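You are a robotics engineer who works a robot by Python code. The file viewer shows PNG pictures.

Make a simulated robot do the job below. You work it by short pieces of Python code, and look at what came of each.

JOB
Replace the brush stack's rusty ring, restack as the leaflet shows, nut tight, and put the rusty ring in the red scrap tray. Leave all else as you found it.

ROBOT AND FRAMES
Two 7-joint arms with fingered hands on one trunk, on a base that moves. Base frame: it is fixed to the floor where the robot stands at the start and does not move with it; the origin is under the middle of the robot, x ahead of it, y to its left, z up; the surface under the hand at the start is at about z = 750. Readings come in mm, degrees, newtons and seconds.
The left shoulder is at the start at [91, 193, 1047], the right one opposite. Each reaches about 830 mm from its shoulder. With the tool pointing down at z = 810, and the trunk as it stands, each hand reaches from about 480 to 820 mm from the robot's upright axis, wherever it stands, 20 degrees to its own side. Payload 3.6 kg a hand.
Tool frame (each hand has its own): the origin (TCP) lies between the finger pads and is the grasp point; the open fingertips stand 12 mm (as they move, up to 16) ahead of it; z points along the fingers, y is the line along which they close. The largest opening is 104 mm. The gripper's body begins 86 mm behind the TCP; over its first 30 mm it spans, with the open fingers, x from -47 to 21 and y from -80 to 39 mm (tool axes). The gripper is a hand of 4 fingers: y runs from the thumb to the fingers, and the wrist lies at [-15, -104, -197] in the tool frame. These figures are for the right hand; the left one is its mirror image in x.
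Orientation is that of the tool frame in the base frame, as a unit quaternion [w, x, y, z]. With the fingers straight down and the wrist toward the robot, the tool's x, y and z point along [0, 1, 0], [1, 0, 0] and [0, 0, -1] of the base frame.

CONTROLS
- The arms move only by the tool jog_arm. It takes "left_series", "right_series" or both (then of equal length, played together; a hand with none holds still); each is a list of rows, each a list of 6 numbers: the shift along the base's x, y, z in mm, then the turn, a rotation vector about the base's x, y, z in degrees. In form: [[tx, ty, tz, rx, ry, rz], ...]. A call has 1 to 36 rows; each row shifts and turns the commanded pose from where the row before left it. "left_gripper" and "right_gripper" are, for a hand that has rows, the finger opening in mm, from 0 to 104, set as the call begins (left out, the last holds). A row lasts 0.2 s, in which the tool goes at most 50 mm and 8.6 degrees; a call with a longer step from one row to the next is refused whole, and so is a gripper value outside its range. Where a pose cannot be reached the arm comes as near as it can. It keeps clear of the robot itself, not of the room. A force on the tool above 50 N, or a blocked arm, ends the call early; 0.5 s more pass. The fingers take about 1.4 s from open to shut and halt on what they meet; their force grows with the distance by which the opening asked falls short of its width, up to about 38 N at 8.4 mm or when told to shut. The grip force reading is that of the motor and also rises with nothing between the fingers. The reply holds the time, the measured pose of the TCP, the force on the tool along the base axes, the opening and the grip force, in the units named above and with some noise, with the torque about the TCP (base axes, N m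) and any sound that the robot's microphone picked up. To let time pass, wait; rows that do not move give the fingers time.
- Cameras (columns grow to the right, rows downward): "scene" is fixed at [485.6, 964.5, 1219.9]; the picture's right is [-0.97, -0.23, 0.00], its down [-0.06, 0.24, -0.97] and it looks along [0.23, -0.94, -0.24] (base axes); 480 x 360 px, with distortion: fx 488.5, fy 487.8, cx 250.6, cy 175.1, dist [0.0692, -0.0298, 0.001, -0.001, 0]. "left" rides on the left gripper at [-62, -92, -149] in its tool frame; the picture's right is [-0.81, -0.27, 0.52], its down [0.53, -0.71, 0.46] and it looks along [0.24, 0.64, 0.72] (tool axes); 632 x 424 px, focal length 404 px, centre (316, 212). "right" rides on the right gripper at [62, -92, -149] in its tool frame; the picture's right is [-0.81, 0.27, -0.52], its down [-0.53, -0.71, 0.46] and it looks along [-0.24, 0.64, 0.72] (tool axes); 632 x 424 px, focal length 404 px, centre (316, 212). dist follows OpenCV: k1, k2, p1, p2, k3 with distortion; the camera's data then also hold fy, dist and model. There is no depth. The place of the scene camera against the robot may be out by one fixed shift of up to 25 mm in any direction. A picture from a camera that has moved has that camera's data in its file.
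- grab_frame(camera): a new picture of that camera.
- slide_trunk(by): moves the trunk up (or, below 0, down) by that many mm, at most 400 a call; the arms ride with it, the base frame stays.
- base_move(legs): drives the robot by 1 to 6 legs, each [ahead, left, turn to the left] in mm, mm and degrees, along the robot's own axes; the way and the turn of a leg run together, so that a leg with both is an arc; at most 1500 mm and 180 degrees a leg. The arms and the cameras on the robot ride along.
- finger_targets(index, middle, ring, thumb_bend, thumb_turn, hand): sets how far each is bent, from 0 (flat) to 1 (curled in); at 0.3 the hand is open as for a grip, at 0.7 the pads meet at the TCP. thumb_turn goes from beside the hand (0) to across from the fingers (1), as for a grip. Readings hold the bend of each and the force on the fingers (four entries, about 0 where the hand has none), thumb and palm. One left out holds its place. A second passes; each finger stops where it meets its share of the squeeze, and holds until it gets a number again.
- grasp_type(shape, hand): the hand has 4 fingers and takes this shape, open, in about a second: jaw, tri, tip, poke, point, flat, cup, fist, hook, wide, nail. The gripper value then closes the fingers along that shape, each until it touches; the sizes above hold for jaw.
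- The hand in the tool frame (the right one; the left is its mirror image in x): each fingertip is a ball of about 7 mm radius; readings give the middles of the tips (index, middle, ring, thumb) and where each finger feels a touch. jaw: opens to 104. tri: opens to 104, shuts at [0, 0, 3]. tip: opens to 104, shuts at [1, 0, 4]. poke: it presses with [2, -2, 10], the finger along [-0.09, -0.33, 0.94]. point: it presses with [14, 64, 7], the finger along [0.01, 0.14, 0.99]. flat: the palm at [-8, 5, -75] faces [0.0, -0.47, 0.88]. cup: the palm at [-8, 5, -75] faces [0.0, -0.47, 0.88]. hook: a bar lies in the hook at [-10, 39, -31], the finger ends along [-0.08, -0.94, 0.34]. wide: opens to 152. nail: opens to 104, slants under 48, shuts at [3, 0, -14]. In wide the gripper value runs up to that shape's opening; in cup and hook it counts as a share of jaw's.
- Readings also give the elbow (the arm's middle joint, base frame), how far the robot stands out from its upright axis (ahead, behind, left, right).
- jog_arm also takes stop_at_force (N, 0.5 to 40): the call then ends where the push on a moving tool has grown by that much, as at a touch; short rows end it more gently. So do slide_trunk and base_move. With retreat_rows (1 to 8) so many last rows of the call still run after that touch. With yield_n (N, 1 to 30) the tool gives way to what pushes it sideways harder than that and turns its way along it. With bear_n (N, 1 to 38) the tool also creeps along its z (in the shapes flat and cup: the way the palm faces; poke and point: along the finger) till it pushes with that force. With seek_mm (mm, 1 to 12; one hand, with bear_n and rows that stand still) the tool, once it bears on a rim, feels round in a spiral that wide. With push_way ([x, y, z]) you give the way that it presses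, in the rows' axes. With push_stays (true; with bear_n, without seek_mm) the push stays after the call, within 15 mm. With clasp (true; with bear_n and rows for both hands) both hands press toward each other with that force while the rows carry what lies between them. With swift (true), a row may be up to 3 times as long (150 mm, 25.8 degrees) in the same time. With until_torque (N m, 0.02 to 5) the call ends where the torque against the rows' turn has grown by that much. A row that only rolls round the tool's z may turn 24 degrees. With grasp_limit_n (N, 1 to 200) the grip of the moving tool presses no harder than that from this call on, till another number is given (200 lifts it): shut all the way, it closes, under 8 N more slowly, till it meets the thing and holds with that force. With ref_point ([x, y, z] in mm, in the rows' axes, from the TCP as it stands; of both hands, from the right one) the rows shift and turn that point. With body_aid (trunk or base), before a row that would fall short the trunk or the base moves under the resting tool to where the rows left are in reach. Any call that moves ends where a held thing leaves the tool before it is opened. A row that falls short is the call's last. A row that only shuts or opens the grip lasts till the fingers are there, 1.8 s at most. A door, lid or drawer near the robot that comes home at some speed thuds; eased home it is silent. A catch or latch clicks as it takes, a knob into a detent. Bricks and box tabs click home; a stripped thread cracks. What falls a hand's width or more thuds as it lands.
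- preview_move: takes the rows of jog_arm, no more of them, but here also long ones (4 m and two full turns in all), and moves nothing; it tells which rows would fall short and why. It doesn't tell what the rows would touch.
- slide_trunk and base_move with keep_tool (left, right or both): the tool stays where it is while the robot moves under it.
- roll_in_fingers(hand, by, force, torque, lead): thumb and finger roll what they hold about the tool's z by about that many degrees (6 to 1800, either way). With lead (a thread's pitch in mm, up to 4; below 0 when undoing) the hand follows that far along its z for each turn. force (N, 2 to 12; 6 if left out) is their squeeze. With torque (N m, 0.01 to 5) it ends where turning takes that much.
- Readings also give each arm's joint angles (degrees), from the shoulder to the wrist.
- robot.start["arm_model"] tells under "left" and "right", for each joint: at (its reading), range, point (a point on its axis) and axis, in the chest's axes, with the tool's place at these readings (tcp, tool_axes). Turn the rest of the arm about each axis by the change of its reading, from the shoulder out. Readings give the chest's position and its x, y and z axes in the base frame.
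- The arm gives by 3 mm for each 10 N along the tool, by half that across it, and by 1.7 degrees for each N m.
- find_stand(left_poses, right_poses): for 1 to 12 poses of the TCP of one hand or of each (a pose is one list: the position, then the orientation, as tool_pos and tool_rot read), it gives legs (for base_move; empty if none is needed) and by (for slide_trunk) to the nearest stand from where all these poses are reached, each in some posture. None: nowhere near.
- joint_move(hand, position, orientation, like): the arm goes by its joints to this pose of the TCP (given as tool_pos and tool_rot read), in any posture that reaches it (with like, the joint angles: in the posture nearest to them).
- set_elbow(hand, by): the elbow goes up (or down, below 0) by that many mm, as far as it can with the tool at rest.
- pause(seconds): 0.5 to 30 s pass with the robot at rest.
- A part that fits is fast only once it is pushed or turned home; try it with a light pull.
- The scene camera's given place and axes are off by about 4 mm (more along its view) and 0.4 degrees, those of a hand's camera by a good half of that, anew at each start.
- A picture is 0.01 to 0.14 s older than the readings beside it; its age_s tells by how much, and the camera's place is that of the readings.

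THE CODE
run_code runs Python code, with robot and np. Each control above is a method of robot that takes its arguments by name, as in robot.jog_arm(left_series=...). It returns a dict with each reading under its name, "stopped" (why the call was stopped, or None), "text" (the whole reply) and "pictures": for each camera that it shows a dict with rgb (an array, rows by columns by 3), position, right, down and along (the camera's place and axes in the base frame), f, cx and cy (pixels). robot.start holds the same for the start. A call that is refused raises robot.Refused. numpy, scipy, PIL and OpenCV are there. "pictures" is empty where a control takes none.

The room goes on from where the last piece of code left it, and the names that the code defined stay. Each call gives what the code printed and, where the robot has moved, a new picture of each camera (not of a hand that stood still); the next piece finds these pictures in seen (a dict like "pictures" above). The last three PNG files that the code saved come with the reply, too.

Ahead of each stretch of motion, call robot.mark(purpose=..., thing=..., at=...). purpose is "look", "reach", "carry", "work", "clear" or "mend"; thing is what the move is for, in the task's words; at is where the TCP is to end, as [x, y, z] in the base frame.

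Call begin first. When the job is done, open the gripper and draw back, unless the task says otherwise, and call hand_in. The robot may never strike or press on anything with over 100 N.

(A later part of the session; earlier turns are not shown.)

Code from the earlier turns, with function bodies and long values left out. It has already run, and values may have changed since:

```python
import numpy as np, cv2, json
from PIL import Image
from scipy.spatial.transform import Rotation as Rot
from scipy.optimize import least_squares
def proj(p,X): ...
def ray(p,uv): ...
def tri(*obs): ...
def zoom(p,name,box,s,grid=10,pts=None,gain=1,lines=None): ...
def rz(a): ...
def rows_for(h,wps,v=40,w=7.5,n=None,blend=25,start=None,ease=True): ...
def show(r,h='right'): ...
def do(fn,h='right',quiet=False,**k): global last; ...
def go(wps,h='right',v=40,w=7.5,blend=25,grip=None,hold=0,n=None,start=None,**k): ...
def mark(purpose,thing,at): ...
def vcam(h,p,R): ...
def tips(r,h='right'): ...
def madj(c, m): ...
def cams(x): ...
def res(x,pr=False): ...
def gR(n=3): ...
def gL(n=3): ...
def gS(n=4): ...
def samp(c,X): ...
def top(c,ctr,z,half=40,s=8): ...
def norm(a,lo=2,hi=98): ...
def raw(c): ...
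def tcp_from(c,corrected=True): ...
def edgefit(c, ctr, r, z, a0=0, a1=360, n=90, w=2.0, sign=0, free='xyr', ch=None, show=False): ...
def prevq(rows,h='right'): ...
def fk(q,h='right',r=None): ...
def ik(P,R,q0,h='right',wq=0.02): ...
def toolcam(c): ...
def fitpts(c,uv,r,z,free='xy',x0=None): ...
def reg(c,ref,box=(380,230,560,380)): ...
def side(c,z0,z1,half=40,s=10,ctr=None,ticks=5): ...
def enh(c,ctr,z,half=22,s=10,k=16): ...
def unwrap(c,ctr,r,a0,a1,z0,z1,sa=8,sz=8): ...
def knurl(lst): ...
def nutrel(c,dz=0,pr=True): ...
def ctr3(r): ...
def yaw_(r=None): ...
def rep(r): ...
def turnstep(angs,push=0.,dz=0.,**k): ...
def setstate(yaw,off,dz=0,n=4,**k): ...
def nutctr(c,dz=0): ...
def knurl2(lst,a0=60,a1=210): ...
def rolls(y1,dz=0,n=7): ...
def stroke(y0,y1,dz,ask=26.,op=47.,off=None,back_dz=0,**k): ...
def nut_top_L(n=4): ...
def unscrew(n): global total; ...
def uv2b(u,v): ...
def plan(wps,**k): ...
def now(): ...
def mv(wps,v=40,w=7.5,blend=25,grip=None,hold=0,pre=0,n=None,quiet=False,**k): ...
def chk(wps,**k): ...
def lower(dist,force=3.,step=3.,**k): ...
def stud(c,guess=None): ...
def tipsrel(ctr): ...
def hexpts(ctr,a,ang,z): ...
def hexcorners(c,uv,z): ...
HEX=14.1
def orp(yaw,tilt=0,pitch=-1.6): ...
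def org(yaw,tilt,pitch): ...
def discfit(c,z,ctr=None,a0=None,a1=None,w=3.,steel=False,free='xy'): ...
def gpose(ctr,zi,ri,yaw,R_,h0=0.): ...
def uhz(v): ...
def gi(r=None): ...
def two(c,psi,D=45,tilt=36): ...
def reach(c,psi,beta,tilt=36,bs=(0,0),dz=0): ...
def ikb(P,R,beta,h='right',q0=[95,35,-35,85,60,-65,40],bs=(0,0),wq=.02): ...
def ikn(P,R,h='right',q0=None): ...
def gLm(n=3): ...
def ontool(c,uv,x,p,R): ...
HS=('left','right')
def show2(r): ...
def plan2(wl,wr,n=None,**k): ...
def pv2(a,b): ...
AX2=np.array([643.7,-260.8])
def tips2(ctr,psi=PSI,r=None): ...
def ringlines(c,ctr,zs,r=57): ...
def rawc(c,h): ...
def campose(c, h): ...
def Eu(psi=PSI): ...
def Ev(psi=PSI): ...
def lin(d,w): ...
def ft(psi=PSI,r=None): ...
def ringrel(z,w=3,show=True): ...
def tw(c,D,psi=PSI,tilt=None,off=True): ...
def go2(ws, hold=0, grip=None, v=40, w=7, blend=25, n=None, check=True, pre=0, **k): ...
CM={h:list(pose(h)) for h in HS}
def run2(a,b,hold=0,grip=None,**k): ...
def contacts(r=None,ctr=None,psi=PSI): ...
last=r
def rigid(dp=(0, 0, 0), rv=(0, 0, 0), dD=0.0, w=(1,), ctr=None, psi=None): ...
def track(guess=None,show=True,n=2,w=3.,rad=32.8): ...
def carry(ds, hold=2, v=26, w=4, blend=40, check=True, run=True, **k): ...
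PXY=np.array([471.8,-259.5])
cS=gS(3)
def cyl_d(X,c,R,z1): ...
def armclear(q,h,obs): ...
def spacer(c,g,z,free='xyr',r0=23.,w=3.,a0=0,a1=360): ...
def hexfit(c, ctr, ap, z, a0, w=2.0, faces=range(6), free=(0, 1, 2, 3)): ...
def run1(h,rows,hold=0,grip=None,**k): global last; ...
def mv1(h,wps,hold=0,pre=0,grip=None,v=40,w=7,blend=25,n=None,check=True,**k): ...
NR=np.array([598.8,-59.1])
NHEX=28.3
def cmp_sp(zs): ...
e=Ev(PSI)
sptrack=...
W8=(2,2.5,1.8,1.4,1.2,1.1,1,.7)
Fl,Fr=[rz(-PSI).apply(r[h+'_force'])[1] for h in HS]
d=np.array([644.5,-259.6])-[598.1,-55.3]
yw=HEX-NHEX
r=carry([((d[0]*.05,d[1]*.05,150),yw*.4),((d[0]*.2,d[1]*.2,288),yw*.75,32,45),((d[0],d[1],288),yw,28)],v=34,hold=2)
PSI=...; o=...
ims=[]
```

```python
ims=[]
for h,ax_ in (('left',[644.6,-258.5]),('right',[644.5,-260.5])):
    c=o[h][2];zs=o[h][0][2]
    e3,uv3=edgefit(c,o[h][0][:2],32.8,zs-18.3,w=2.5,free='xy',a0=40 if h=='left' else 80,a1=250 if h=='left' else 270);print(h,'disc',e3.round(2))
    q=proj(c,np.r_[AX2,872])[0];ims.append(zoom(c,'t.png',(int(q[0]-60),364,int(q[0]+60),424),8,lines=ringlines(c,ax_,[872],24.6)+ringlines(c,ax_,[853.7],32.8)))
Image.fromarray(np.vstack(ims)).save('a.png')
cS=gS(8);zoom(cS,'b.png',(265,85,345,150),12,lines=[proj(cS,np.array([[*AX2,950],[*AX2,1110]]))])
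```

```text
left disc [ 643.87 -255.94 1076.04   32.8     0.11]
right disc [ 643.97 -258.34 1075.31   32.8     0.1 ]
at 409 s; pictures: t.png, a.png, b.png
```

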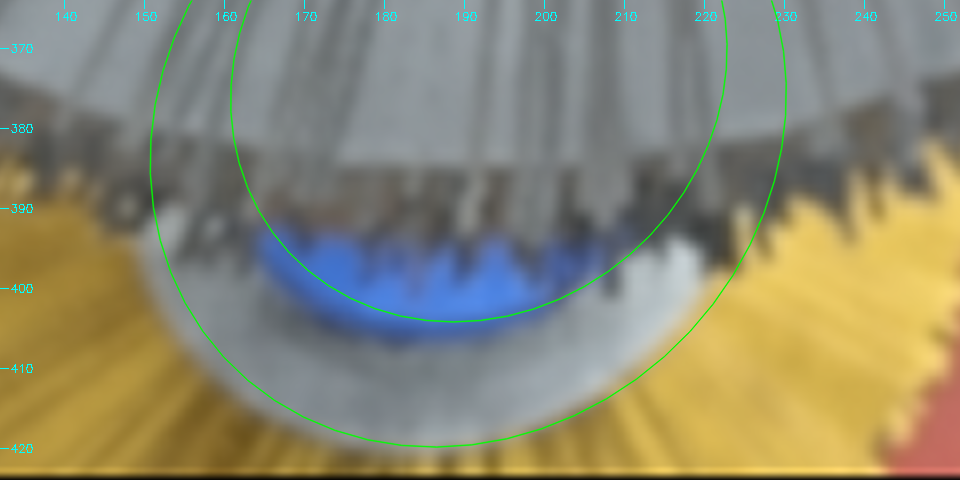

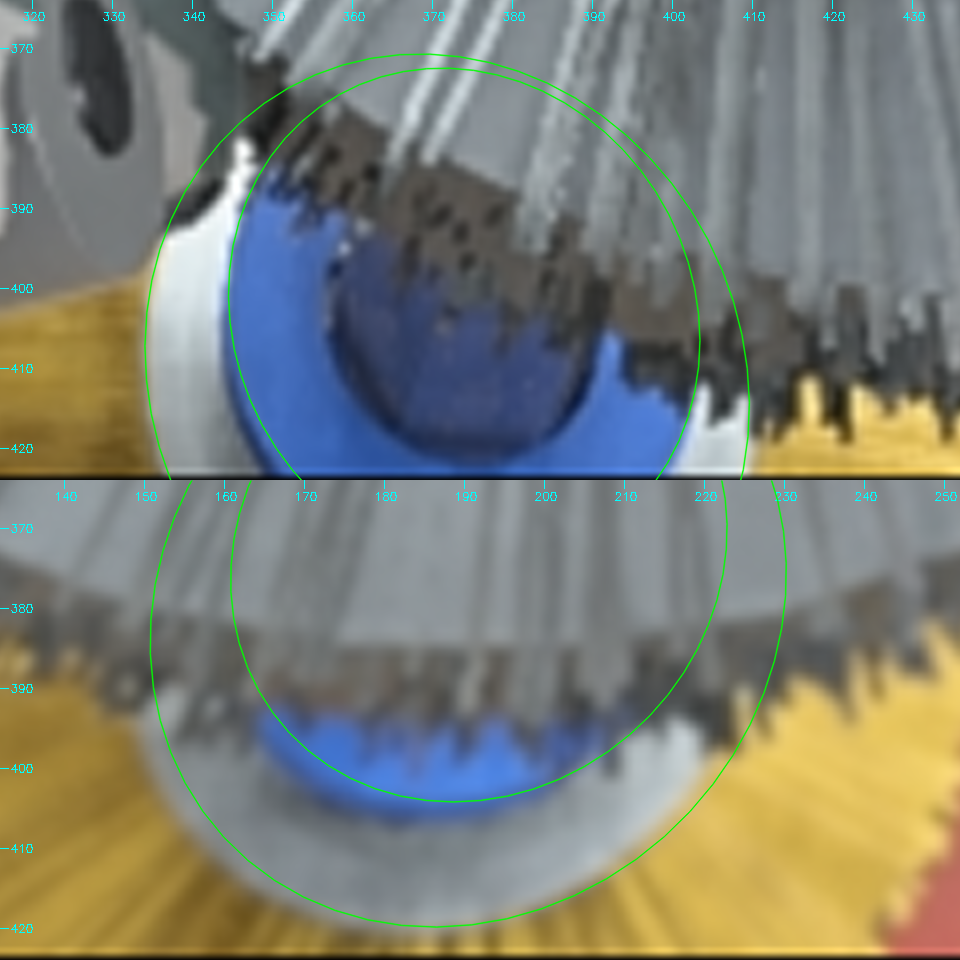

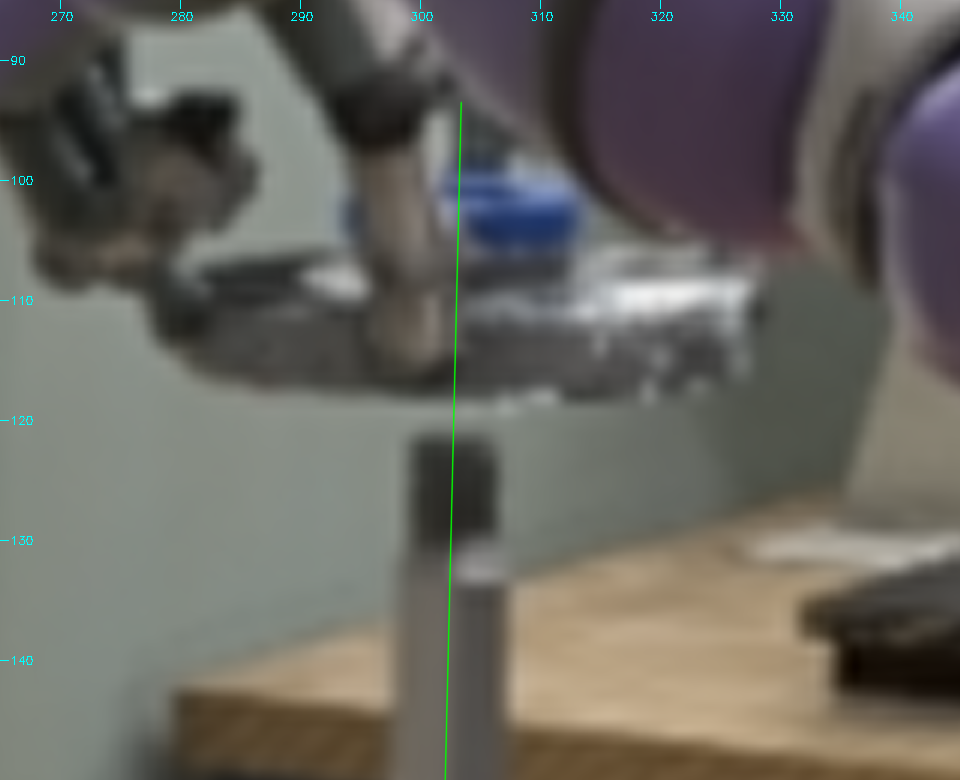

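```python
r=carry([((.6,-2,-10),0,6),((.6,-2,-35),0,6)],hold=1,blend=3,check=False)
ft(PSI);contacts(psi=PSI);o=sptrack(None)
F,T_=contacts(psi=PSI)
if F[2]<-2.5:
    r=carry([((0,0,-22),0,4.5)],hold=2,check=False);ft(PSI);contacts(psi=PSI);o=sptrack(None)
```

```text
t 411.5 stop None
   l pos [672.0, -222.9, 1037.6] err [ 4.5  6.9 -1.6] rot [ 0.8 -0.   1.2] F [10.5, 17.1, -2.2] w 49.4 ff [13.2, 0.1, 0.0, 0.0, 7.4, 0.1]
   r pos [622.9, -307.6, 1037.0] err [-1.4 -8.3 -2.7] rot [-0.3  0.4 -0.9] F [-9.5, -16.9, -1.5] w 46.7 ff [13.0, 0.1, 0.0, 0.1, 7.1, 0.1]
   l F uvz [ 0.2 20.1 -2.2] T [0.09 0.04 0.21] defl [ 0.3  8.2 -1.6] touch [[-0.7, 30.8, 5.6], None, None, [2.6, -30.4, 4.8]]
   r F uvz [  0.5 -19.4  -1.5] T [-0.07 -0.03 -0.26] defl [ 3.1 -7.8 -2.7] touch [[0.4, 30.7, 5.1], None, None, [-3.5, -27.7, 4.3]]
    l 0 az 20 r 56.7 z 1033.0;    l 3 az 88 r 52.7 z 1032.3;    r 0 az -84 r 61.8 z 1032.1;    r 3 az -143 r 56.9 z 1032.0;
   net F [ 0.8  0.7 -3.7] net T [-0.01  0.03 -0.06]
   sp l [ 644.57 -260.91 1059.68   24.6     0.13] rel [ -4.6 -47.5  22.5]
   sp r [ 644.33 -261.61 1059.33   24.6     0.15] rel [-4.8 50.8 21.3]
    l 0 az 20 r 56.7 z 1033.0;    l 3 az 88 r 52.7 z 1032.3;    r 0 az -84 r 61.8 z 1032.1;    r 3 az -143 r 56.9 z 1032.0;
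   net F [ 0.8  0.7 -3.7] net T [-0.01  0.03 -0.06]
t 413.8 stop None
   l pos [673.9, -220.2, 1016.7] err [ 6.4  9.6 -0.5] rot [ 0.8 -0.1  1. ] F [9.14, 16.97, -1.51] w 49.0 ff [11.9, 0.1, 0.0, 0.0, 8.1, 0.1]
   r pos [622.0, -307.0, 1016.6] err [-2.3 -7.7 -1.1] rot [-0.2  0.4 -0.6] F [-8.76, -13.64, -2.2] w 44.7 ff [11.1, 0.0, 0.0, 0.0, 6.8, 0.0]
   l F uvz [-0.9 19.3 -1.5] T [0.12 0.03 0.18] defl [ 0.6 11.5 -0.5] touch [[-1.0, 29.8, 5.3], None, None, [3.0, -32.0, 5.0]]
   r F uvz [ -0.5 -16.2  -2.2] T [-0.03 -0.02 -0.16] defl [ 2.  -7.8 -1.1] touch [[2.0, 28.5, 5.0], None, None, [-3.0, -27.9, 3.7]]
    l 0 az 23 r 58.7 z 1012.6;    l 3 az 88 r 56.5 z 1011.0;    r 0 az -86 r 58.5 z 1012.2;    r 3 az -144 r 57.1 z 1012.3;
   net F [-1.4  3.1 -3.7] net T [0.12 0.03 0.05]
   sp l [ 645.   -255.76 1038.51   24.6     0.11] rel [ -5.8 -47.1  22. ]
   sp r [ 643.41 -259.65 1036.57   24.6     0.12] rel [-5.2 51.8 20.5]
at 414 s; pictures: scene, right, left
```

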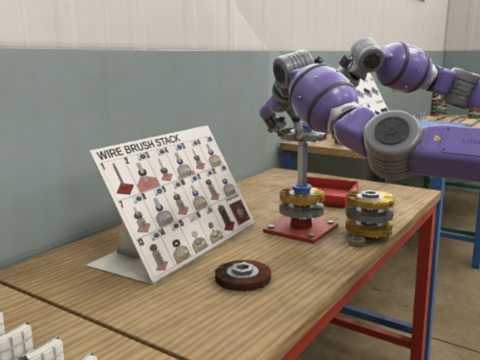

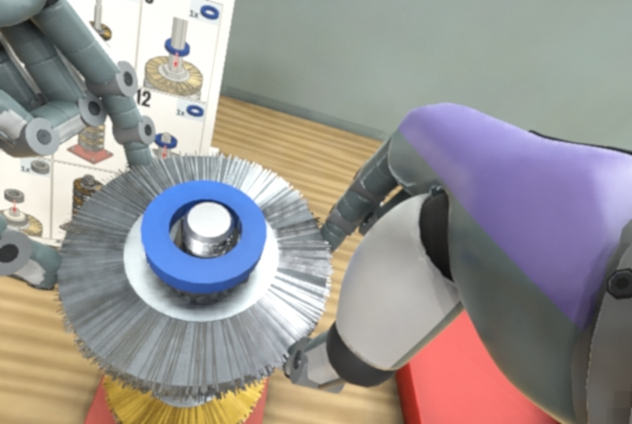

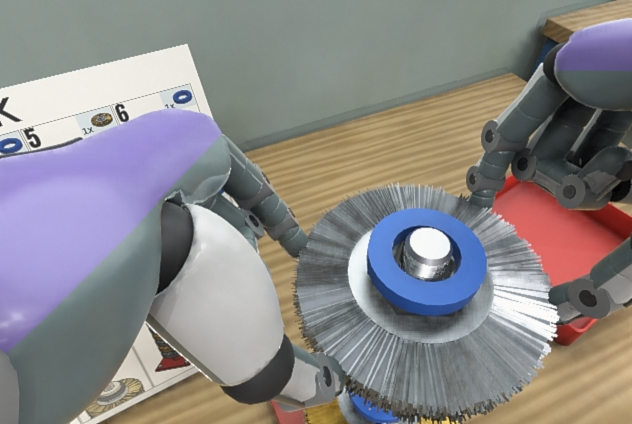

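```python
sh=.9*Ev(PSI)-.3*Eu(PSI)
r=carry([(sh+[0,0,-12],0,7),(sh+[0,0,-50],0,10)],hold=1,blend=3);F,T_=contacts(psi=PSI);o=sptrack(None)
if F[2]<-1 and r['stopped'] is None:
    zs=(o['left'][0][2]+o['right'][0][2])/2;dz=908.2-zs-1.5;print(dz)
    sh=np.r_[F[:2]*.25,0]
    r=carry([(sh+[0,0,dz+10],0,15),(sh+[0,0,dz],0,4)],hold=2,blend=3);ft(PSI);F,T_=contacts(psi=PSI);o=sptrack(None)
```

```text
8 ['every row is in reach']
t 415.7 stop None
   l pos [674.1, -219.8, 965.3] err [ 6.4  9.1 -1.9] rot [0.7 0.1 1.3] F [10.6, 15.2, -0.6] w 49.7 ff [13.1, 0.0, 0.0, 0.0, 6.9, 0.0]
   r pos [622.3, -305.5, 968.1] err [-2.2 -7.1  0.4] rot [-0.3  0.4 -0.7] F [-9.6, -16.2, -1.4] w 45.6 ff [12.0, 0.0, 0.1, 0.0, 7.5, 0.0]
    l 0 az 23 r 58.2 z 960.2;    l 3 az 86 r 56.0 z 959.8;    r 0 az -84 r 58.6 z 963.9;    r 3 az -145 r 55.6 z 963.1;
   net F [ 1.4 -0.3 -2. ] net T [0.06 0.01 0.02]
   sp l [ 644.75 -257.02  987.91   24.6     0.13] rel [ -5.  -47.1  21.9]
   sp r [ 644.98 -258.82  987.2    24.6     0.13] rel [-5.6 51.2 19.7]
-80.8546288038201
10 ['every row is in reach']
t 418.6 stop None
   l pos [673.1, -220.0, 889.4] err [5.2 9.1 3.1] rot [ 0.8 -0.1  1. ] F [9.29, 16.29, 3.72] w 50.0 ff [11.7, 0.0, 0.0, 0.0, 8.9, 0.0]
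   r pos [621.9, -306.5, 887.7] err [-2.8 -7.9  0.9] rot [-0.2  0.4 -0.6] F [-8.72, -14.95, 2.15] w 46.5 ff [12.1, 0.0, 0.0, 0.0, 9.7, 0.0]
   l F uvz [-0.4 18.7  3.7] T [0.1  0.12 0.09] defl [-0.3 10.5  3.1] touch [[-1.1, 30.5, 6.0], None, None, [3.5, -31.9, 5.4]]
   r F uvz [  0.2 -17.3   2.2] T [-0.06  0.06 -0.15] defl [ 1.6 -8.2  0.9] touch [[2.1, 29.6, 5.1], None, None, [-2.5, -28.2, 2.2]]
    l 0 az 22 r 58.1 z 884.7;    l 3 az 88 r 56.8 z 883.1;    r 0 az -85 r 58.5 z 883.3;    r 3 az -145 r 57.0 z 885.0;
   net F [-0.2  1.4  5.9] net T [ 0.12  0.15 -0.03]
   sp l [ 643.96 -257.83  908.38   24.6     0.06] rel [ -4.4 -48.3  20.8]
   sp r [ 645.6  -260.68  908.44   24.6     0.08] rel [-5.  50.9 21.5]
at 419 s; pictures: scene, right, left
```

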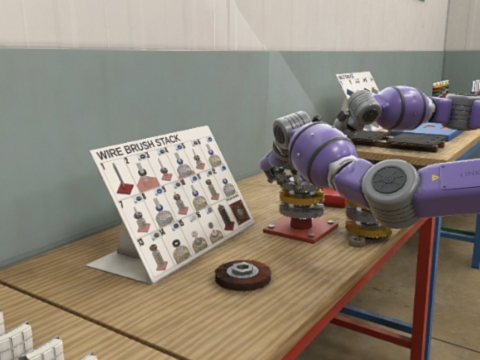

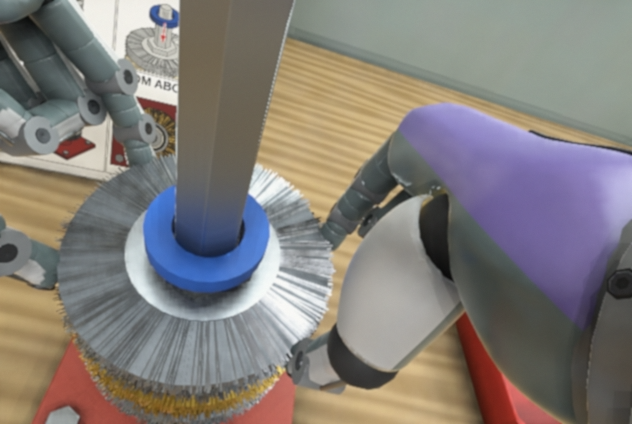

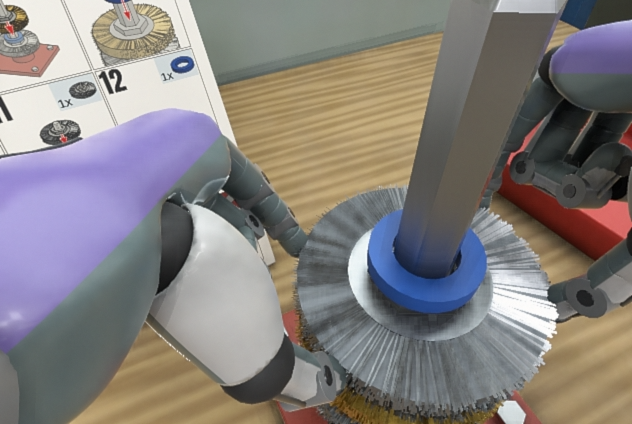

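```python
e=Ev(PSI);pl,Rl0=CM['left'];pr,Rr0=CM['right'];PSI=-15;TILT=36
m=np.array([471.6,-260.3])
L=[tw(np.r_[m+[40,0],900],88,PSI),tw(np.r_[m,850],86,PSI),tw(np.r_[m,792],76,PSI),tw(np.r_[m,766.5],60,PSI)]
ex=[(36,30),(30,20),(24,10),(9,)]
wl=[(pl+14*e+[0,0,2],Rl0,8,3),(pl+38*e+[0,0,14],Rl0,16,10)]+[L[i][0]+ex[i] for i in range(4)]
wr=[(pr-14*e+[0,0,2],Rr0,8,3),(pr-38*e+[0,0,14],Rr0,16,10)]+[L[i][1]+ex[i] for i in range(4)]
a,b=plan2(wl,wr,w=6)
mark('clear','new steel ring',wr[1][0]);mark('reach','upper three rings',wr[-1][0])
if pv2(a,b):
    r=run2(a,b,hold=1,grip=60,grasp_limit_n=8);ft(PSI);tips2(PXY,PSI);o=track(np.r_[PXY,856.1])
```

```text
18 ['every row is in reach']
t 422.5 stop None
   l pos [488.5, -200.6, 766.9] err [0.5 0.9 0.4] rot [-0.2 -0.   0.1] F [0.2, 1.0, 0.3] w 61.5 ff [0.1, 0.0, 0.0, 0.0, 0.0, 0.0]
   r pos [455.0, -317.1, 766.6] err [-1.4  1.2  0.1] rot [ 0.  -0.2 -0. ] F [0.0, 0.2, -0.6] w 62.5 ff [0.1, 0.0, 0.1, 0.1, 0.0, 0.1]
   l F uvz [-0.1  1.   0.3] T [ 0.01 -0.01  0.01] defl [0.3 1.  0.4] touch None
   r F uvz [-0.1  0.2 -0.6] T [ 0.01 -0.02  0.02] defl [-1.6  0.8  0.1] touch None
   l idx [ 38.   58.8 763.7] r 70.0 th [-37.4  59.2 764.3] r 70.0 tool [[-0.1, 37.1, 4.1], [-0.1, -38.3, 3.2]]
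   r idx [ 35.6 -57.7 763. ] r 67.8 th [-39.7 -57.9 764.1] r 70.2 tool [[-0.3, 36.9, 4.4], [0.3, -38.4, 3.1]]
   l [ 470.02 -257.36  856.48   32.8     0.14] rel [ -1.6 -60.6  90.4]
   r [ 470.36 -259.31  855.94   32.8     0.09] rel [-0.7 59.9 89.6]
at 423 s; pictures: scene, right, left
```

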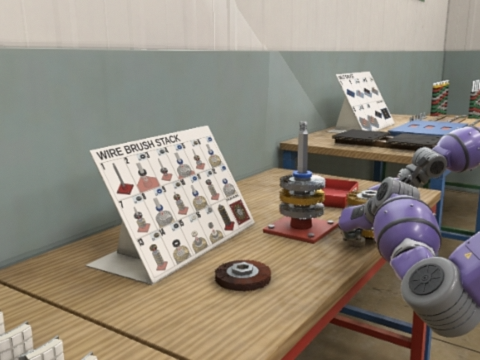

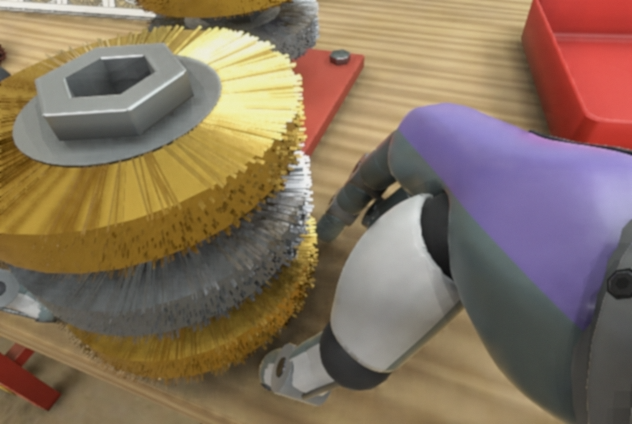

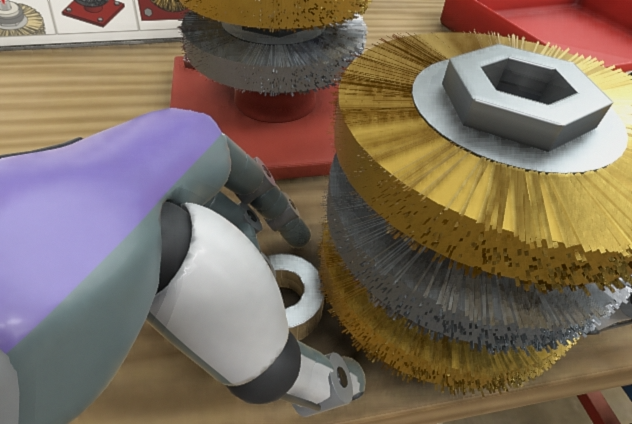

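```python
e=Ev(PSI)
a=lin(-6*e+[0,0,-3.8]-.5*Eu(PSI),[1,1.2,1])+lin(-17.5*e,[1.2,1.2,1.1,1,1,.7]);b=lin(5.4*e+[0,0,-4.]+.3*Eu(PSI),[1,1.2,1])+lin(17.5*e,[1.2,1.2,1.1,1,1,.7])
r=run2(a,b,hold=3,grip=37);ft(PSI);tips2(PXY,PSI);contacts(ctr=PXY,psi=PSI);o=track([470.3,-258.3,856.5])
for h in HS: print(h,r[h+'_bend'],r[h+'_gripper_force'])
```

```text
t 425.4 stop None
   l pos [484.1, -216.1, 767.3] err [2.7 8.  4.6] rot [0.3 0.3 0.1] F [3.16, 20.14, 8.38] w 37.3 ff [4.7, 0.1, 0.0, 0.0, 28.4, 0.0]
   r pos [461.2, -302.0, 767.2] err [-1.4 -5.7  4.7] rot [-0.3  0.1  0.1] F [-6.25, -20.0, 8.93] w 36.0 ff [5.9, 0.0, 0.1, 0.1, 28.5, 0.1]
   l F uvz [-2.2 20.3  8.4] T [ 0.08  0.36 -0.33] defl [0.5 8.4 4.6] touch [[-5.3, 29.3, -14.3], None, None, [9.9, -29.7, 3.8]]
   r F uvz [ -0.9 -20.9   8.9] T [-0.09  0.36  0.32] defl [ 0.1 -5.9  4.7] touch [[4.5, 29.8, -15.3], None, None, [-11.0, -28.9, 2.9]]
   l idx [ 22.3  42.9 764.5] r 48.4 th [-28.8  50.8 760.5] r 58.4 tool [[-0.2, 21.7, 3.5], [8.7, -29.4, 2.3]]
   r idx [ 25.  -42.2 763.4] r 49.0 th [-27.1 -51.  759.9] r 57.8 tool [[-0.9, 24.2, 4.0], [-10.1, -27.9, 1.7]]
    l 0 az 44 r 57.7 z 781.8;    l 3 az 105 r 58.6 z 758.6;    r 0 az -73 r 57.8 z 782.2;    r 3 az -134 r 58.3 z 758.4;
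   net F [-3.  -0.7 17.3] net T [-0.02  0.71  0.05]
   l [ 470.24 -259.13  858.48   32.8     0.45] rel [ -1.7 -45.4  91.9]
   r [ 463.74 -261.81  863.29   32.8     0.43] rel [-7.3 39.6 96.5]
left [0.58, 0.98, 1.0, 0.55, 1.0] 2.2
right [0.56, 0.96, 0.97, 0.53, 1.0] 1.9
at 425 s; pictures: scene, right, left
```

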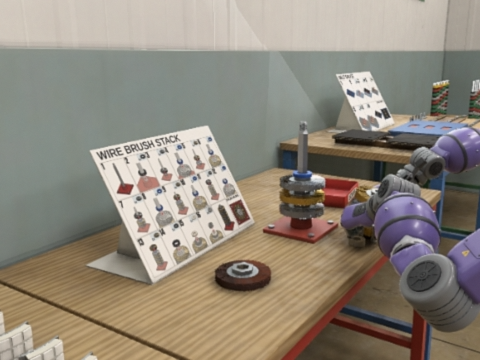

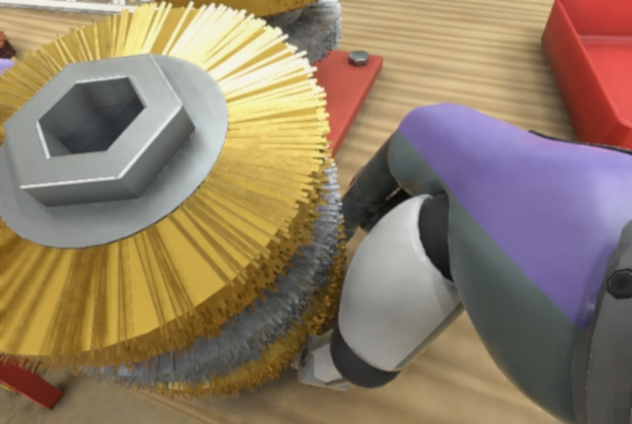

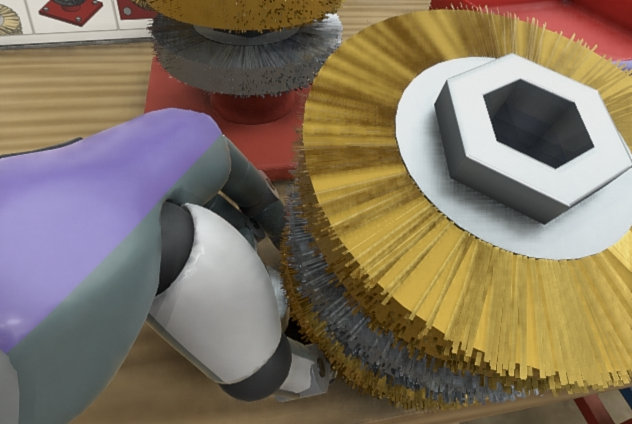

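```python
cL=gLm(3);cR=gR(3)
def circ3(u,r,n=120):
    S=Rot.from_rotvec(np.radians([u[3],u[4],0]));th=np.linspace(0,2*np.pi,n,endpoint=False)
    return u[:3]+S.apply(np.c_[r*np.cos(th),r*np.sin(th),0*th]),S,th
def fit3(cams,u0,r,w=4.,ch=(1,0,-1.),sign=1,its=5):
    u=np.array(u0,float)
    for it in range(its):
        _,S,th=circ3(u,r,90);rr=r+np.linspace(-w,w,41);obs=[]
        for c in cams:
            X=u[:3]+S.apply(np.stack([np.cos(th)[:,None]*rr,np.sin(th)[:,None]*rr,np.zeros((90,41))],-1).reshape(-1,3)).reshape(90,41,3)
            I=samp(c,X);g=np.gradient(cv2.GaussianBlur(I,(5,1),0),axis=1);gm=np.linalg.norm(g,axis=2) if sign==0 else sign*(g@np.array(ch))
            k=gm[:,2:-2].argmax(1)+2;uv=proj(c,X[np.arange(90),k]);wt=np.clip(gm[np.arange(90),k]/max(np.percentile(gm.max(1),70),1e-6),0,1)
            wt*=(uv[:,0]>4)&(uv[:,0]<628)&(uv[:,1]>3)&(uv[:,1]<420);obs.append((c,np.array([ray(c,q) for q in uv]),wt,uv))
        def f(v):
            S=Rot.from_rotvec(np.radians([v[3],v[4],0]));n=S.apply([0,0,1.]);o_=[]
            for c,d,wt,_ in obs:
                t=((v[:3]-c['position'])@n)/(d@n);o_.append(wt*(np.linalg.norm(c['position']+d*t[:,None]-v[:3],axis=1)-r))
            return np.concatenate(o_)
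        s=least_squares(f,u,loss='cauchy',f_scale=.3);u=s.x;w=max(w*.7,1.2)
    return u,np.median(abs(s.fun)),[o_[3] for o_ in obs]
tv=-15*Ev(PSI)
for c,nm in ((cL,'a.png'),(cR,'b.png')):
    X,_=tri((cL,np.array([540,135.])),(cR,np.array([95,128.])))
    u,er,uv=fit3([c],np.r_[X-[0,0,5],tv[:2]],32.8,w=6,its=7);print(X.round(1),u.round(1),er,rz(-PSI).apply(np.r_[u[3:],0]).round(1))
    zoom(c,nm,(232,0,632,424) if c is cL else (0,0,400,424),2.2,pts=uv[0])
print(last['text'][:0])
```

```text
[ 445.1 -252.1  866.9] [ 448.8 -251.3  862.6   -6.   -12.8] 0.10478509971782039 [ -2.5 -14.    0. ]
[ 445.1 -252.1  866.9] [ 448.6 -251.9  861.8   -1.5  -14. ] 0.09055621894150476 [  2.2 -13.9   0. ]
at 425 s; pictures: a.png, b.png
```

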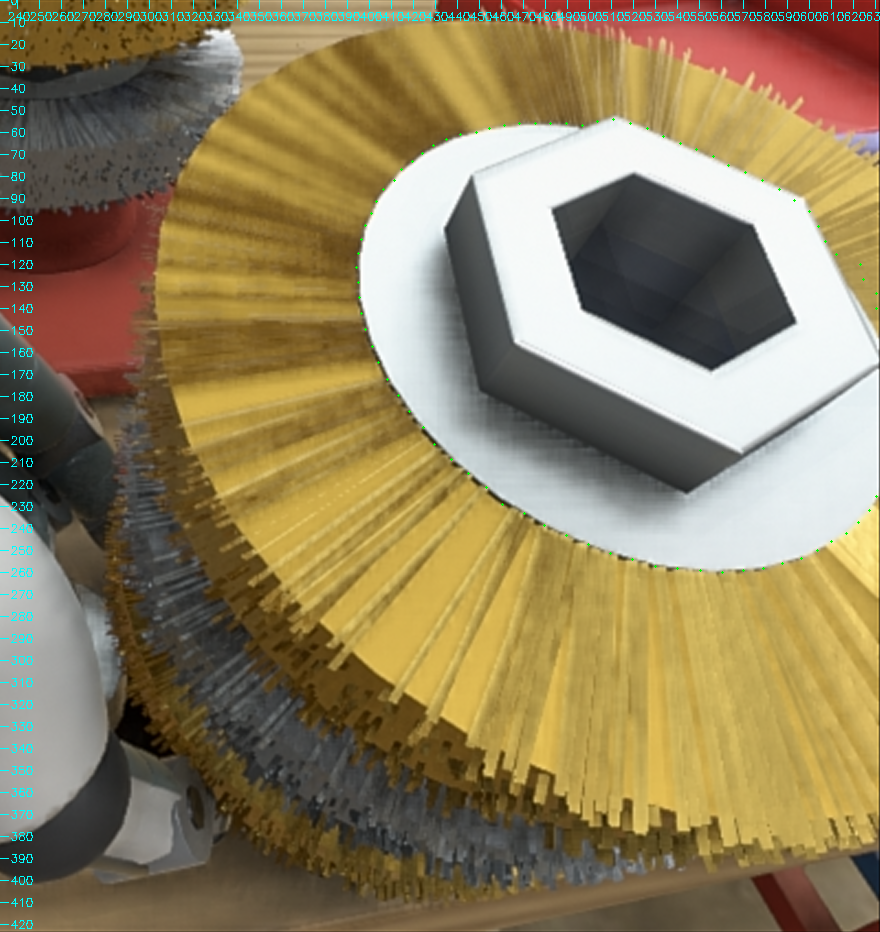

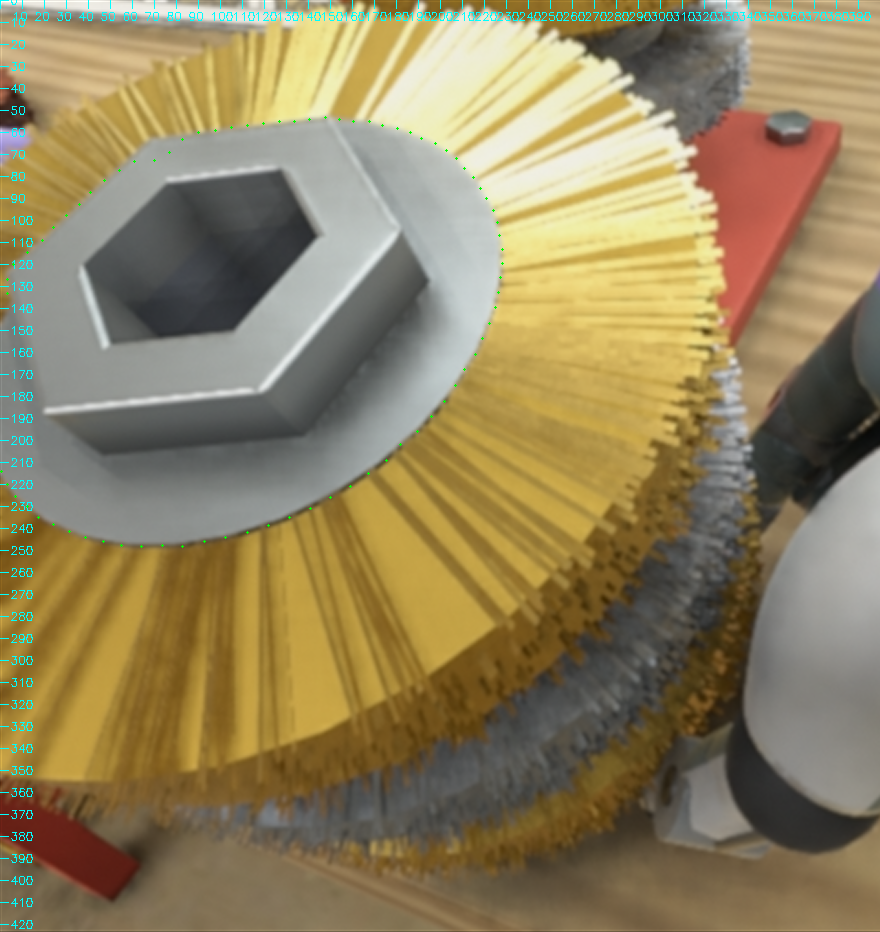

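```python
mark('mend','leaning pile of rings',CM['right'][0]-9*Ev(PSI))
a,b=rigid(dD=-8,w=(.6,1,1,1,1,1,1,.7))
r=run2(a,b,hold=2);ft(PSI);tips2(PXY,PSI);contacts(ctr=PXY,psi=PSI)
def pile(guess_tilt=0.,base=None,show=True):
    cs=[gLm(2),gR(2)];out=[]
    base=np.r_[470.3,-258.3,768.] if base is None else np.array(base)
    for c in cs:
        best=None
        for t in np.atleast_1d(guess_tilt):
            S=Rot.from_rotvec(np.radians(t)*Ev(PSI));g=base+S.apply([0,0,90.5])
            u,er,uv=fit3([c],np.r_[g,t*Ev(PSI)[:2]],32.8,w=5,its=6)
            if best is None or er<best[1]: best=(u,er)
        u,er=best;out.append(u)
        if show: print('   disc',u[:3].round(1),'tilt uv',rz(-PSI).apply(np.r_[u[3:],0])[:2].round(1),round(er,2))
    return out
pile([-12,-9,-6,-3,0],[470.3,-258.3,770]);
```

```text
t 427.9 stop None
   l pos [486.3, -210.9, 763.7] err [2.9 5.5 1. ] rot [ 0.1  0.2 -0. ] F [0.27, 9.84, 3.85] w 35.0 ff [4.4, 0.1, 0.0, 0.0, 18.3, 0.0]
   r pos [459.1, -305.7, 764.1] err [-1.5 -1.7  1.6] rot [-0.3  0.2 -0.1] F [-1.97, -9.76, 2.78] w 34.1 ff [3.8, 0.1, 0.1, 0.0, 15.9, 0.0]
   l F uvz [-2.3  9.6  3.8] T [-0.    0.29 -0.16] defl [1.4 6.  1. ] touch [[-5.4, 27.2, -9.9], None, None, [6.0, -29.5, 4.5]]
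   r F uvz [ 0.6 -9.9  2.8] T [0.   0.23 0.14] defl [-1.  -2.   1.6] touch [[5.0, 28.8, -10.9], None, None, [-5.5, -27.4, 4.7]]
   l idx [ 22.8  48.4 760.4] r 53.5 th [-26.2  50.9 759.1] r 57.2 tool [[0.0, 21.4, 3.9], [2.9, -27.6, 3.7]]
   r idx [ 23.2 -45.6 760.2] r 51.2 th [-27.3 -51.  759.3] r 57.9 tool [[-0.4, 23.5, 4.5], [-5.4, -27.0, 2.1]]
    l 0 az 46 r 59.5 z 774.8;    l 3 az 103 r 59.9 z 756.7;    r 0 az -75 r 57.8 z 775.8;    r 3 az -134 r 56.8 z 757.1;
   net F [-1.7 -0.4  6.6] net T [0.06 0.51 0.14]
   disc [ 458.1 -253.3  861.8] tilt uv [-1.  -8.7] 0.04
   disc [ 458.2 -254.8  860.9] tilt uv [ 0.3 -9. ] 0.04
at 428 s; pictures: scene, right, left
```

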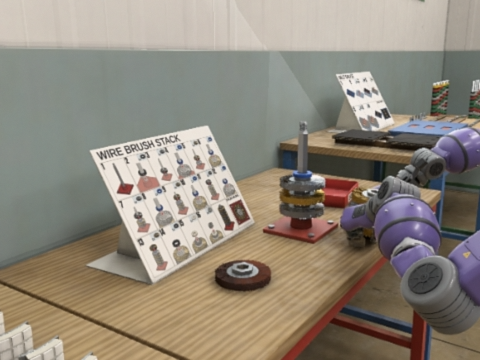

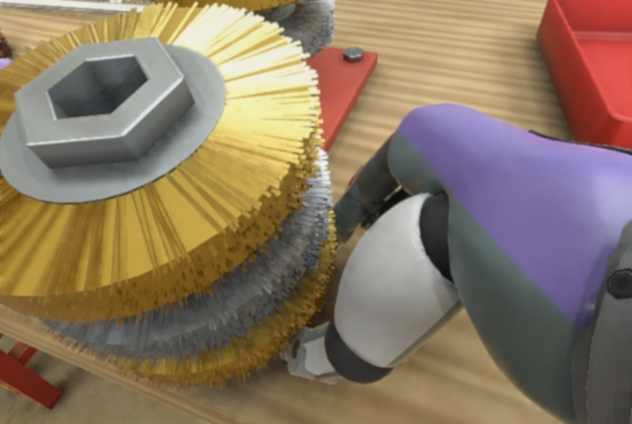

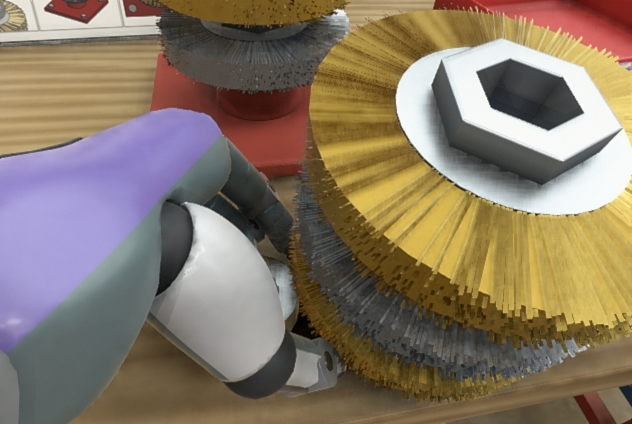

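```python
a,b=rigid((0,0,.5),dD=-9,w=(.6,1,1,1,1,1,1,1,.7))
r=run2(a,b,hold=2);ft(PSI);tips2(PXY,PSI);contacts(ctr=PXY,psi=PSI)
pile([-6,-3,0],[471,-258.3,768]);
```

```text
t 430.6 stop None
   l pos [485.1, -207.2, 762.4] err [-0.6  0.5 -0.8] rot [-0.1  0.1  0.2] F [0.09, 1.92, -2.73] w 34.6 ff [3.4, 0.0, 0.1, 0.0, 7.2, 0.0]
   r pos [458.2, -311.6, 762.8] err [-0.1  1.1 -0.2] rot [ 0.1  0.1 -0.1] F [-0.75, -2.7, -0.37] w 35.1 ff [4.0, 0.0, 0.1, 0.0, 5.6, 0.0]
   l F uvz [-0.4  1.9 -2.7] T [-0.04  0.09  0.02] defl [-0.7  0.3 -0.8] touch [[-4.4, 26.0, -0.2], None, None, [0.0, -25.9, 6.0]]
   r F uvz [-0.  -2.8 -0.4] T [ 0.02  0.13 -0.08] defl [-0.4  1.1 -0.2] touch [[4.1, 26.8, -1.6], None, None, [0.2, -26.9, 5.2]]
   l idx [ 23.8  51.6 759. ] r 56.8 th [-26.8  52.9 759.5] r 59.3 tool [[0.0, 24.5, 4.2], [0.9, -26.1, 2.9]]
   r idx [ 26.4 -51.1 759.7] r 57.6 th [-25.6 -51.8 759.9] r 57.7 tool [[0.4, 26.1, 4.1], [-0.1, -25.9, 3.6]]
    l 0 az 48 r 56.6 z 765.1;    l 3 az 103 r 56.9 z 757.6;    r 0 az -77 r 58.2 z 766.4;    r 3 az -133 r 57.1 z 758.8;
   net F [-0.4 -0.9 -3.1] net T [-0.15  0.22 -0.04]
   disc [ 472.1 -257.1  857.1] tilt uv [-2.  -1.6] 0.1
   disc [ 471.7 -259.2  856.6] tilt uv [ 0.1 -1.1] 0.07
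at 431 s; pictures: scene, right, left
```

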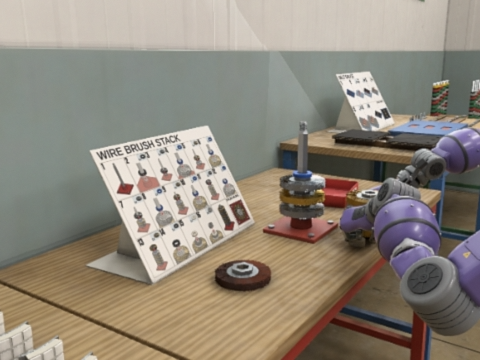

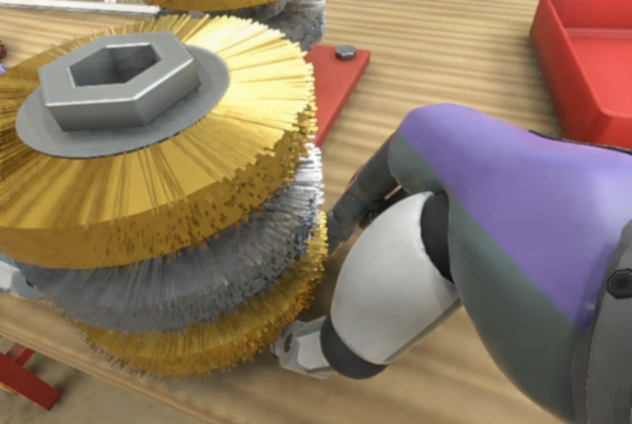

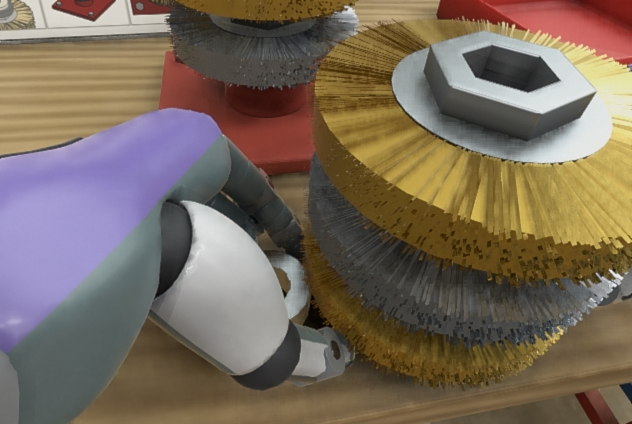

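```python
def wedge(dD,dz,pitch,toe,w):
    w=np.array(w,float);w/=w.sum();out=[]
    for sg in (1,-1):
        d=-sg*dD*Ev(PSI)+[0,0,dz];rv=pitch*Ev(PSI)+[0,0,sg*toe]
        out.append([[float(x) for x in np.r_[d,rv]*s] for s in w])
    return out
mark('reach','upper three rings',CM['right'][0]+10*Ev(PSI)+[0,0,7])
a1,b1=wedge(1.2,1.4,1.,.4,(1,1));a2,b2=wedge(4.5,2.6,.6,1.3,(1,1,1,.8))
r=run2(a1+a2,b1+b2,hold=2);ft(PSI);tips2(PXY,PSI);contacts(ctr=PXY,psi=PSI)
pile([-3,0,3],[471.8,-258.3,767]);
```

```text
t 432.4 stop None
   l pos [485.2, -209.8, 763.9] err [ 1.   3.4 -3.3] rot [ 0.6 -0.2  0.3] F [1.76, 7.86, -6.19] w 34.3 ff [5.2, 0.0, 0.0, 0.0, 4.5, 0.1]
   r pos [460.0, -310.9, 764.6] err [ 0.2 -3.7 -2.4] rot [-0.   0.3 -0.3] F [-2.16, -8.05, -2.7] w 33.9 ff [5.5, 0.1, 0.1, 0.0, 4.1, 0.0]
   l F uvz [-0.3  8.  -6.2] T [-0.01 -0.03  0.05] defl [ 0.1  3.5 -3.3] touch [[-4.7, 26.4, -1.1], None, None, [-0.7, -25.1, 0.4]]
   r F uvz [-0.  -8.3 -2.7] T [ 0.02  0.01 -0.09] defl [ 1.2 -3.5 -2.4] touch [[3.2, 28.1, -1.5], None, None, [0.9, -25.2, 0.4]]
   l idx [ 25.3  51.1 759.3] r 57.0 th [-26.2  51.7 759.6] r 58.0 tool [[1.2, 25.3, 3.9], [3.9, -26.1, 3.4]]
   r idx [ 29.  -51.9 759.3] r 59.5 th [-23.7 -53.5 760.6] r 58.5 tool [[-1.2, 27.2, 4.6], [-4.2, -25.4, 3.0]]
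    l 0 az 47 r 56.0 z 766.8;    l 3 az 102 r 55.7 z 764.7;    r 0 az -75 r 60.1 z 766.7;    r 3 az -130 r 55.9 z 765.6;
   net F [-0.3 -0.3 -8.9] net T [-0.17 -0.02 -0.04]
   disc [ 471.3 -257.1  857.1] tilt uv [-0.8 -1.7] 0.07
   disc [ 471.6 -257.8  857.7] tilt uv [ 0.1 -2. ] 0.06
at 432 s; pictures: scene, left
```

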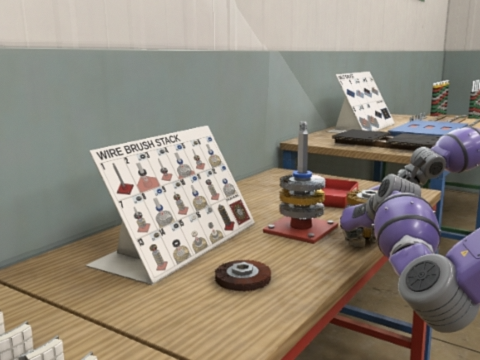

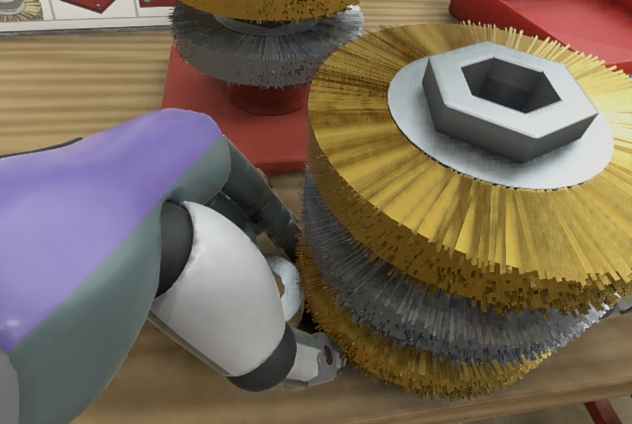

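```python
a,b=wedge(4.5,4.5,.9,1.2,(.8,1,1,1,.8));b=(np.array(b)+lin([0,0,2.2],(1,1,.6,.3,.1))).tolist()
r=run2(a,b,hold=2);ft(PSI);tips2(PXY,PSI);contacts(ctr=PXY,psi=PSI)
pile([-3,0,3],[471.8,-258.3,770]);
```

```text
t 434.3 stop None
   l pos [486.9, -213.4, 768.4] err [ 3.8  4.1 -3.3] rot [0.5 0.1 0.1] F [3.13, 10.78, -7.27] w 37.6 ff [5.1, 0.0, 0.0, 0.0, 8.0, 0.0]
   r pos [458.7, -305.5, 773.1] err [-2.2 -2.6 -0.6] rot [-0.1 -0.  -0.2] F [-3.11, -11.48, -4.82] w 34.8 ff [4.6, 0.0, 0.0, 0.0, 7.4, 0.1]
   l F uvz [ 0.2 11.2 -7.3] T [-0.02 -0.04 -0.04] defl [ 2.7  5.  -3.3] touch [[-4.3, 27.1, -4.1], None, None, [2.7, -26.0, -0.7]]
   r F uvz [ -0.  -11.9  -4.8] T [ 0.04 -0.02  0.07] defl [-1.5 -3.1 -0.6] touch [[4.0, 29.3, -4.7], None, None, [-1.8, -27.7, -0.7]]
   l idx [ 27.8  48.5 763.3] r 55.9 th [-24.4  52.1 763.2] r 57.5 tool [[1.2, 25.3, 3.9], [7.9, -26.5, 2.3]]
   r idx [ 27.4 -47.7 767.3] r 55.0 th [-27.7 -51.1 767.3] r 58.1 tool [[-1.3, 28.3, 4.7], [-7.9, -26.5, 2.9]]
    l 0 az 43 r 57.3 z 772.9;    l 3 az 100 r 54.9 z 768.7;    r 0 az -75 r 56.8 z 778.0;    r 3 az -136 r 56.0 z 773.8;
   net F [  0.2  -0.7 -12.1] net T [-0.11 -0.04  0.06]
   disc [ 466.1 -249.8  862.7] tilt uv [-3.2 -4.5] 0.05
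   disc [ 466.2 -252.1  863.2] tilt uv [-2.7 -4.9] 0.06
at 434 s; pictures: scene, right, left
```

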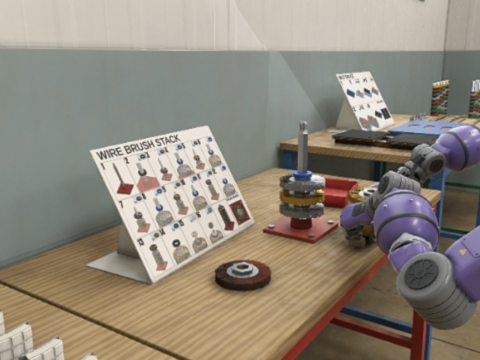

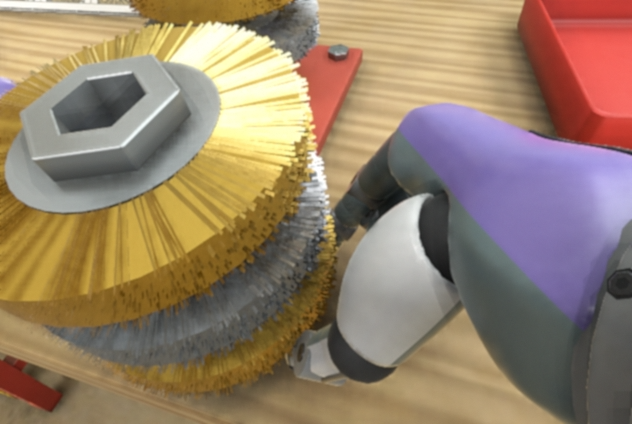

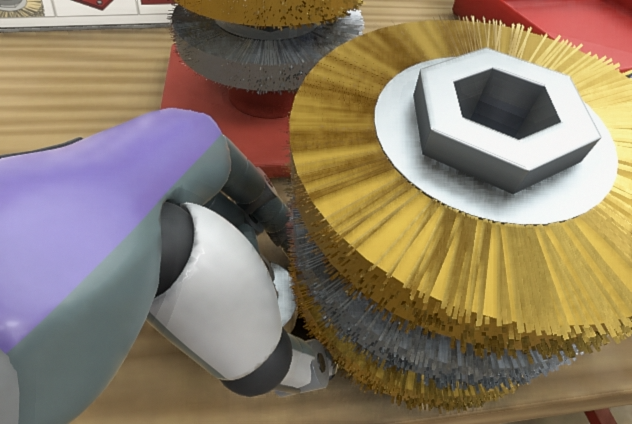

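```python
mark('carry','upper three rings',CM['right'][0]+[0,0,12])
a,b=rigid((0,0,12),2.5*Eu(PSI)+4.0*Ev(PSI),w=(.6,1,1,1,1,.6),ctr=[472.5,-259,773])
r=run2(a,b,hold=2);ft(PSI);tips2(PXY,PSI);contacts(ctr=PXY,psi=PSI)
uu=pile([-3,0,3],[471.8,-258.3,784]);
```

```text
t 436.4 stop None
   l pos [485.7, -213.4, 780.9] err [ 2.7  4.1 -4.8] rot [ 0.2 -0.1  0.1] F [2.19, 9.63, -6.56] w 35.3 ff [4.8, 0.0, 0.0, 0.0, 8.1, 0.1]
   r pos [459.6, -306.3, 780.8] err [-1.3 -3.4 -2.9] rot [-0.2  0.1  0.1] F [-2.57, -10.11, -6.71] w 35.1 ff [4.3, 0.1, 0.0, 0.0, 7.9, 0.0]
   l F uvz [-0.4  9.9 -6.6] T [-0.03  0.04 -0.08] defl [ 1.5  4.6 -4.8] touch [[-3.2, 27.8, -4.5], None, None, [3.1, -24.7, 0.4]]
   r F uvz [  0.1 -10.4  -6.7] T [ 0.03 -0.07  0.12] defl [-0.4 -3.7 -2.9] touch [[3.9, 29.5, -5.8], None, None, [-3.6, -27.3, -0.9]]
   l idx [ 26.2  48.4 774.2] r 55.1 th [-25.5  52.8 776.7] r 58.7 tool [[1.2, 25.3, 3.9], [9.1, -26.1, 2.6]]
   r idx [ 28.  -47.8 773.1] r 55.4 th [-27.7 -52.5 777. ] r 59.4 tool [[-1.3, 28.3, 4.7], [-8.6, -27.2, 2.2]]
    l 0 az 44 r 57.7 z 783.3;    l 3 az 100 r 54.4 z 781.6;    r 0 az -74 r 58.7 z 784.3;    r 3 az -133 r 57.3 z 782.5;
   net F [ -0.2  -0.6 -13.3] net T [ 0.   -0.01  0.08]
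   disc [ 469.5 -257.4  874.5] tilt uv [-0.7 -1.7] 0.05
   disc [ 469.4 -257.8  873.5] tilt uv [ 0.2 -2.2] 0.04
at 436 s; pictures: scene, right, left
```

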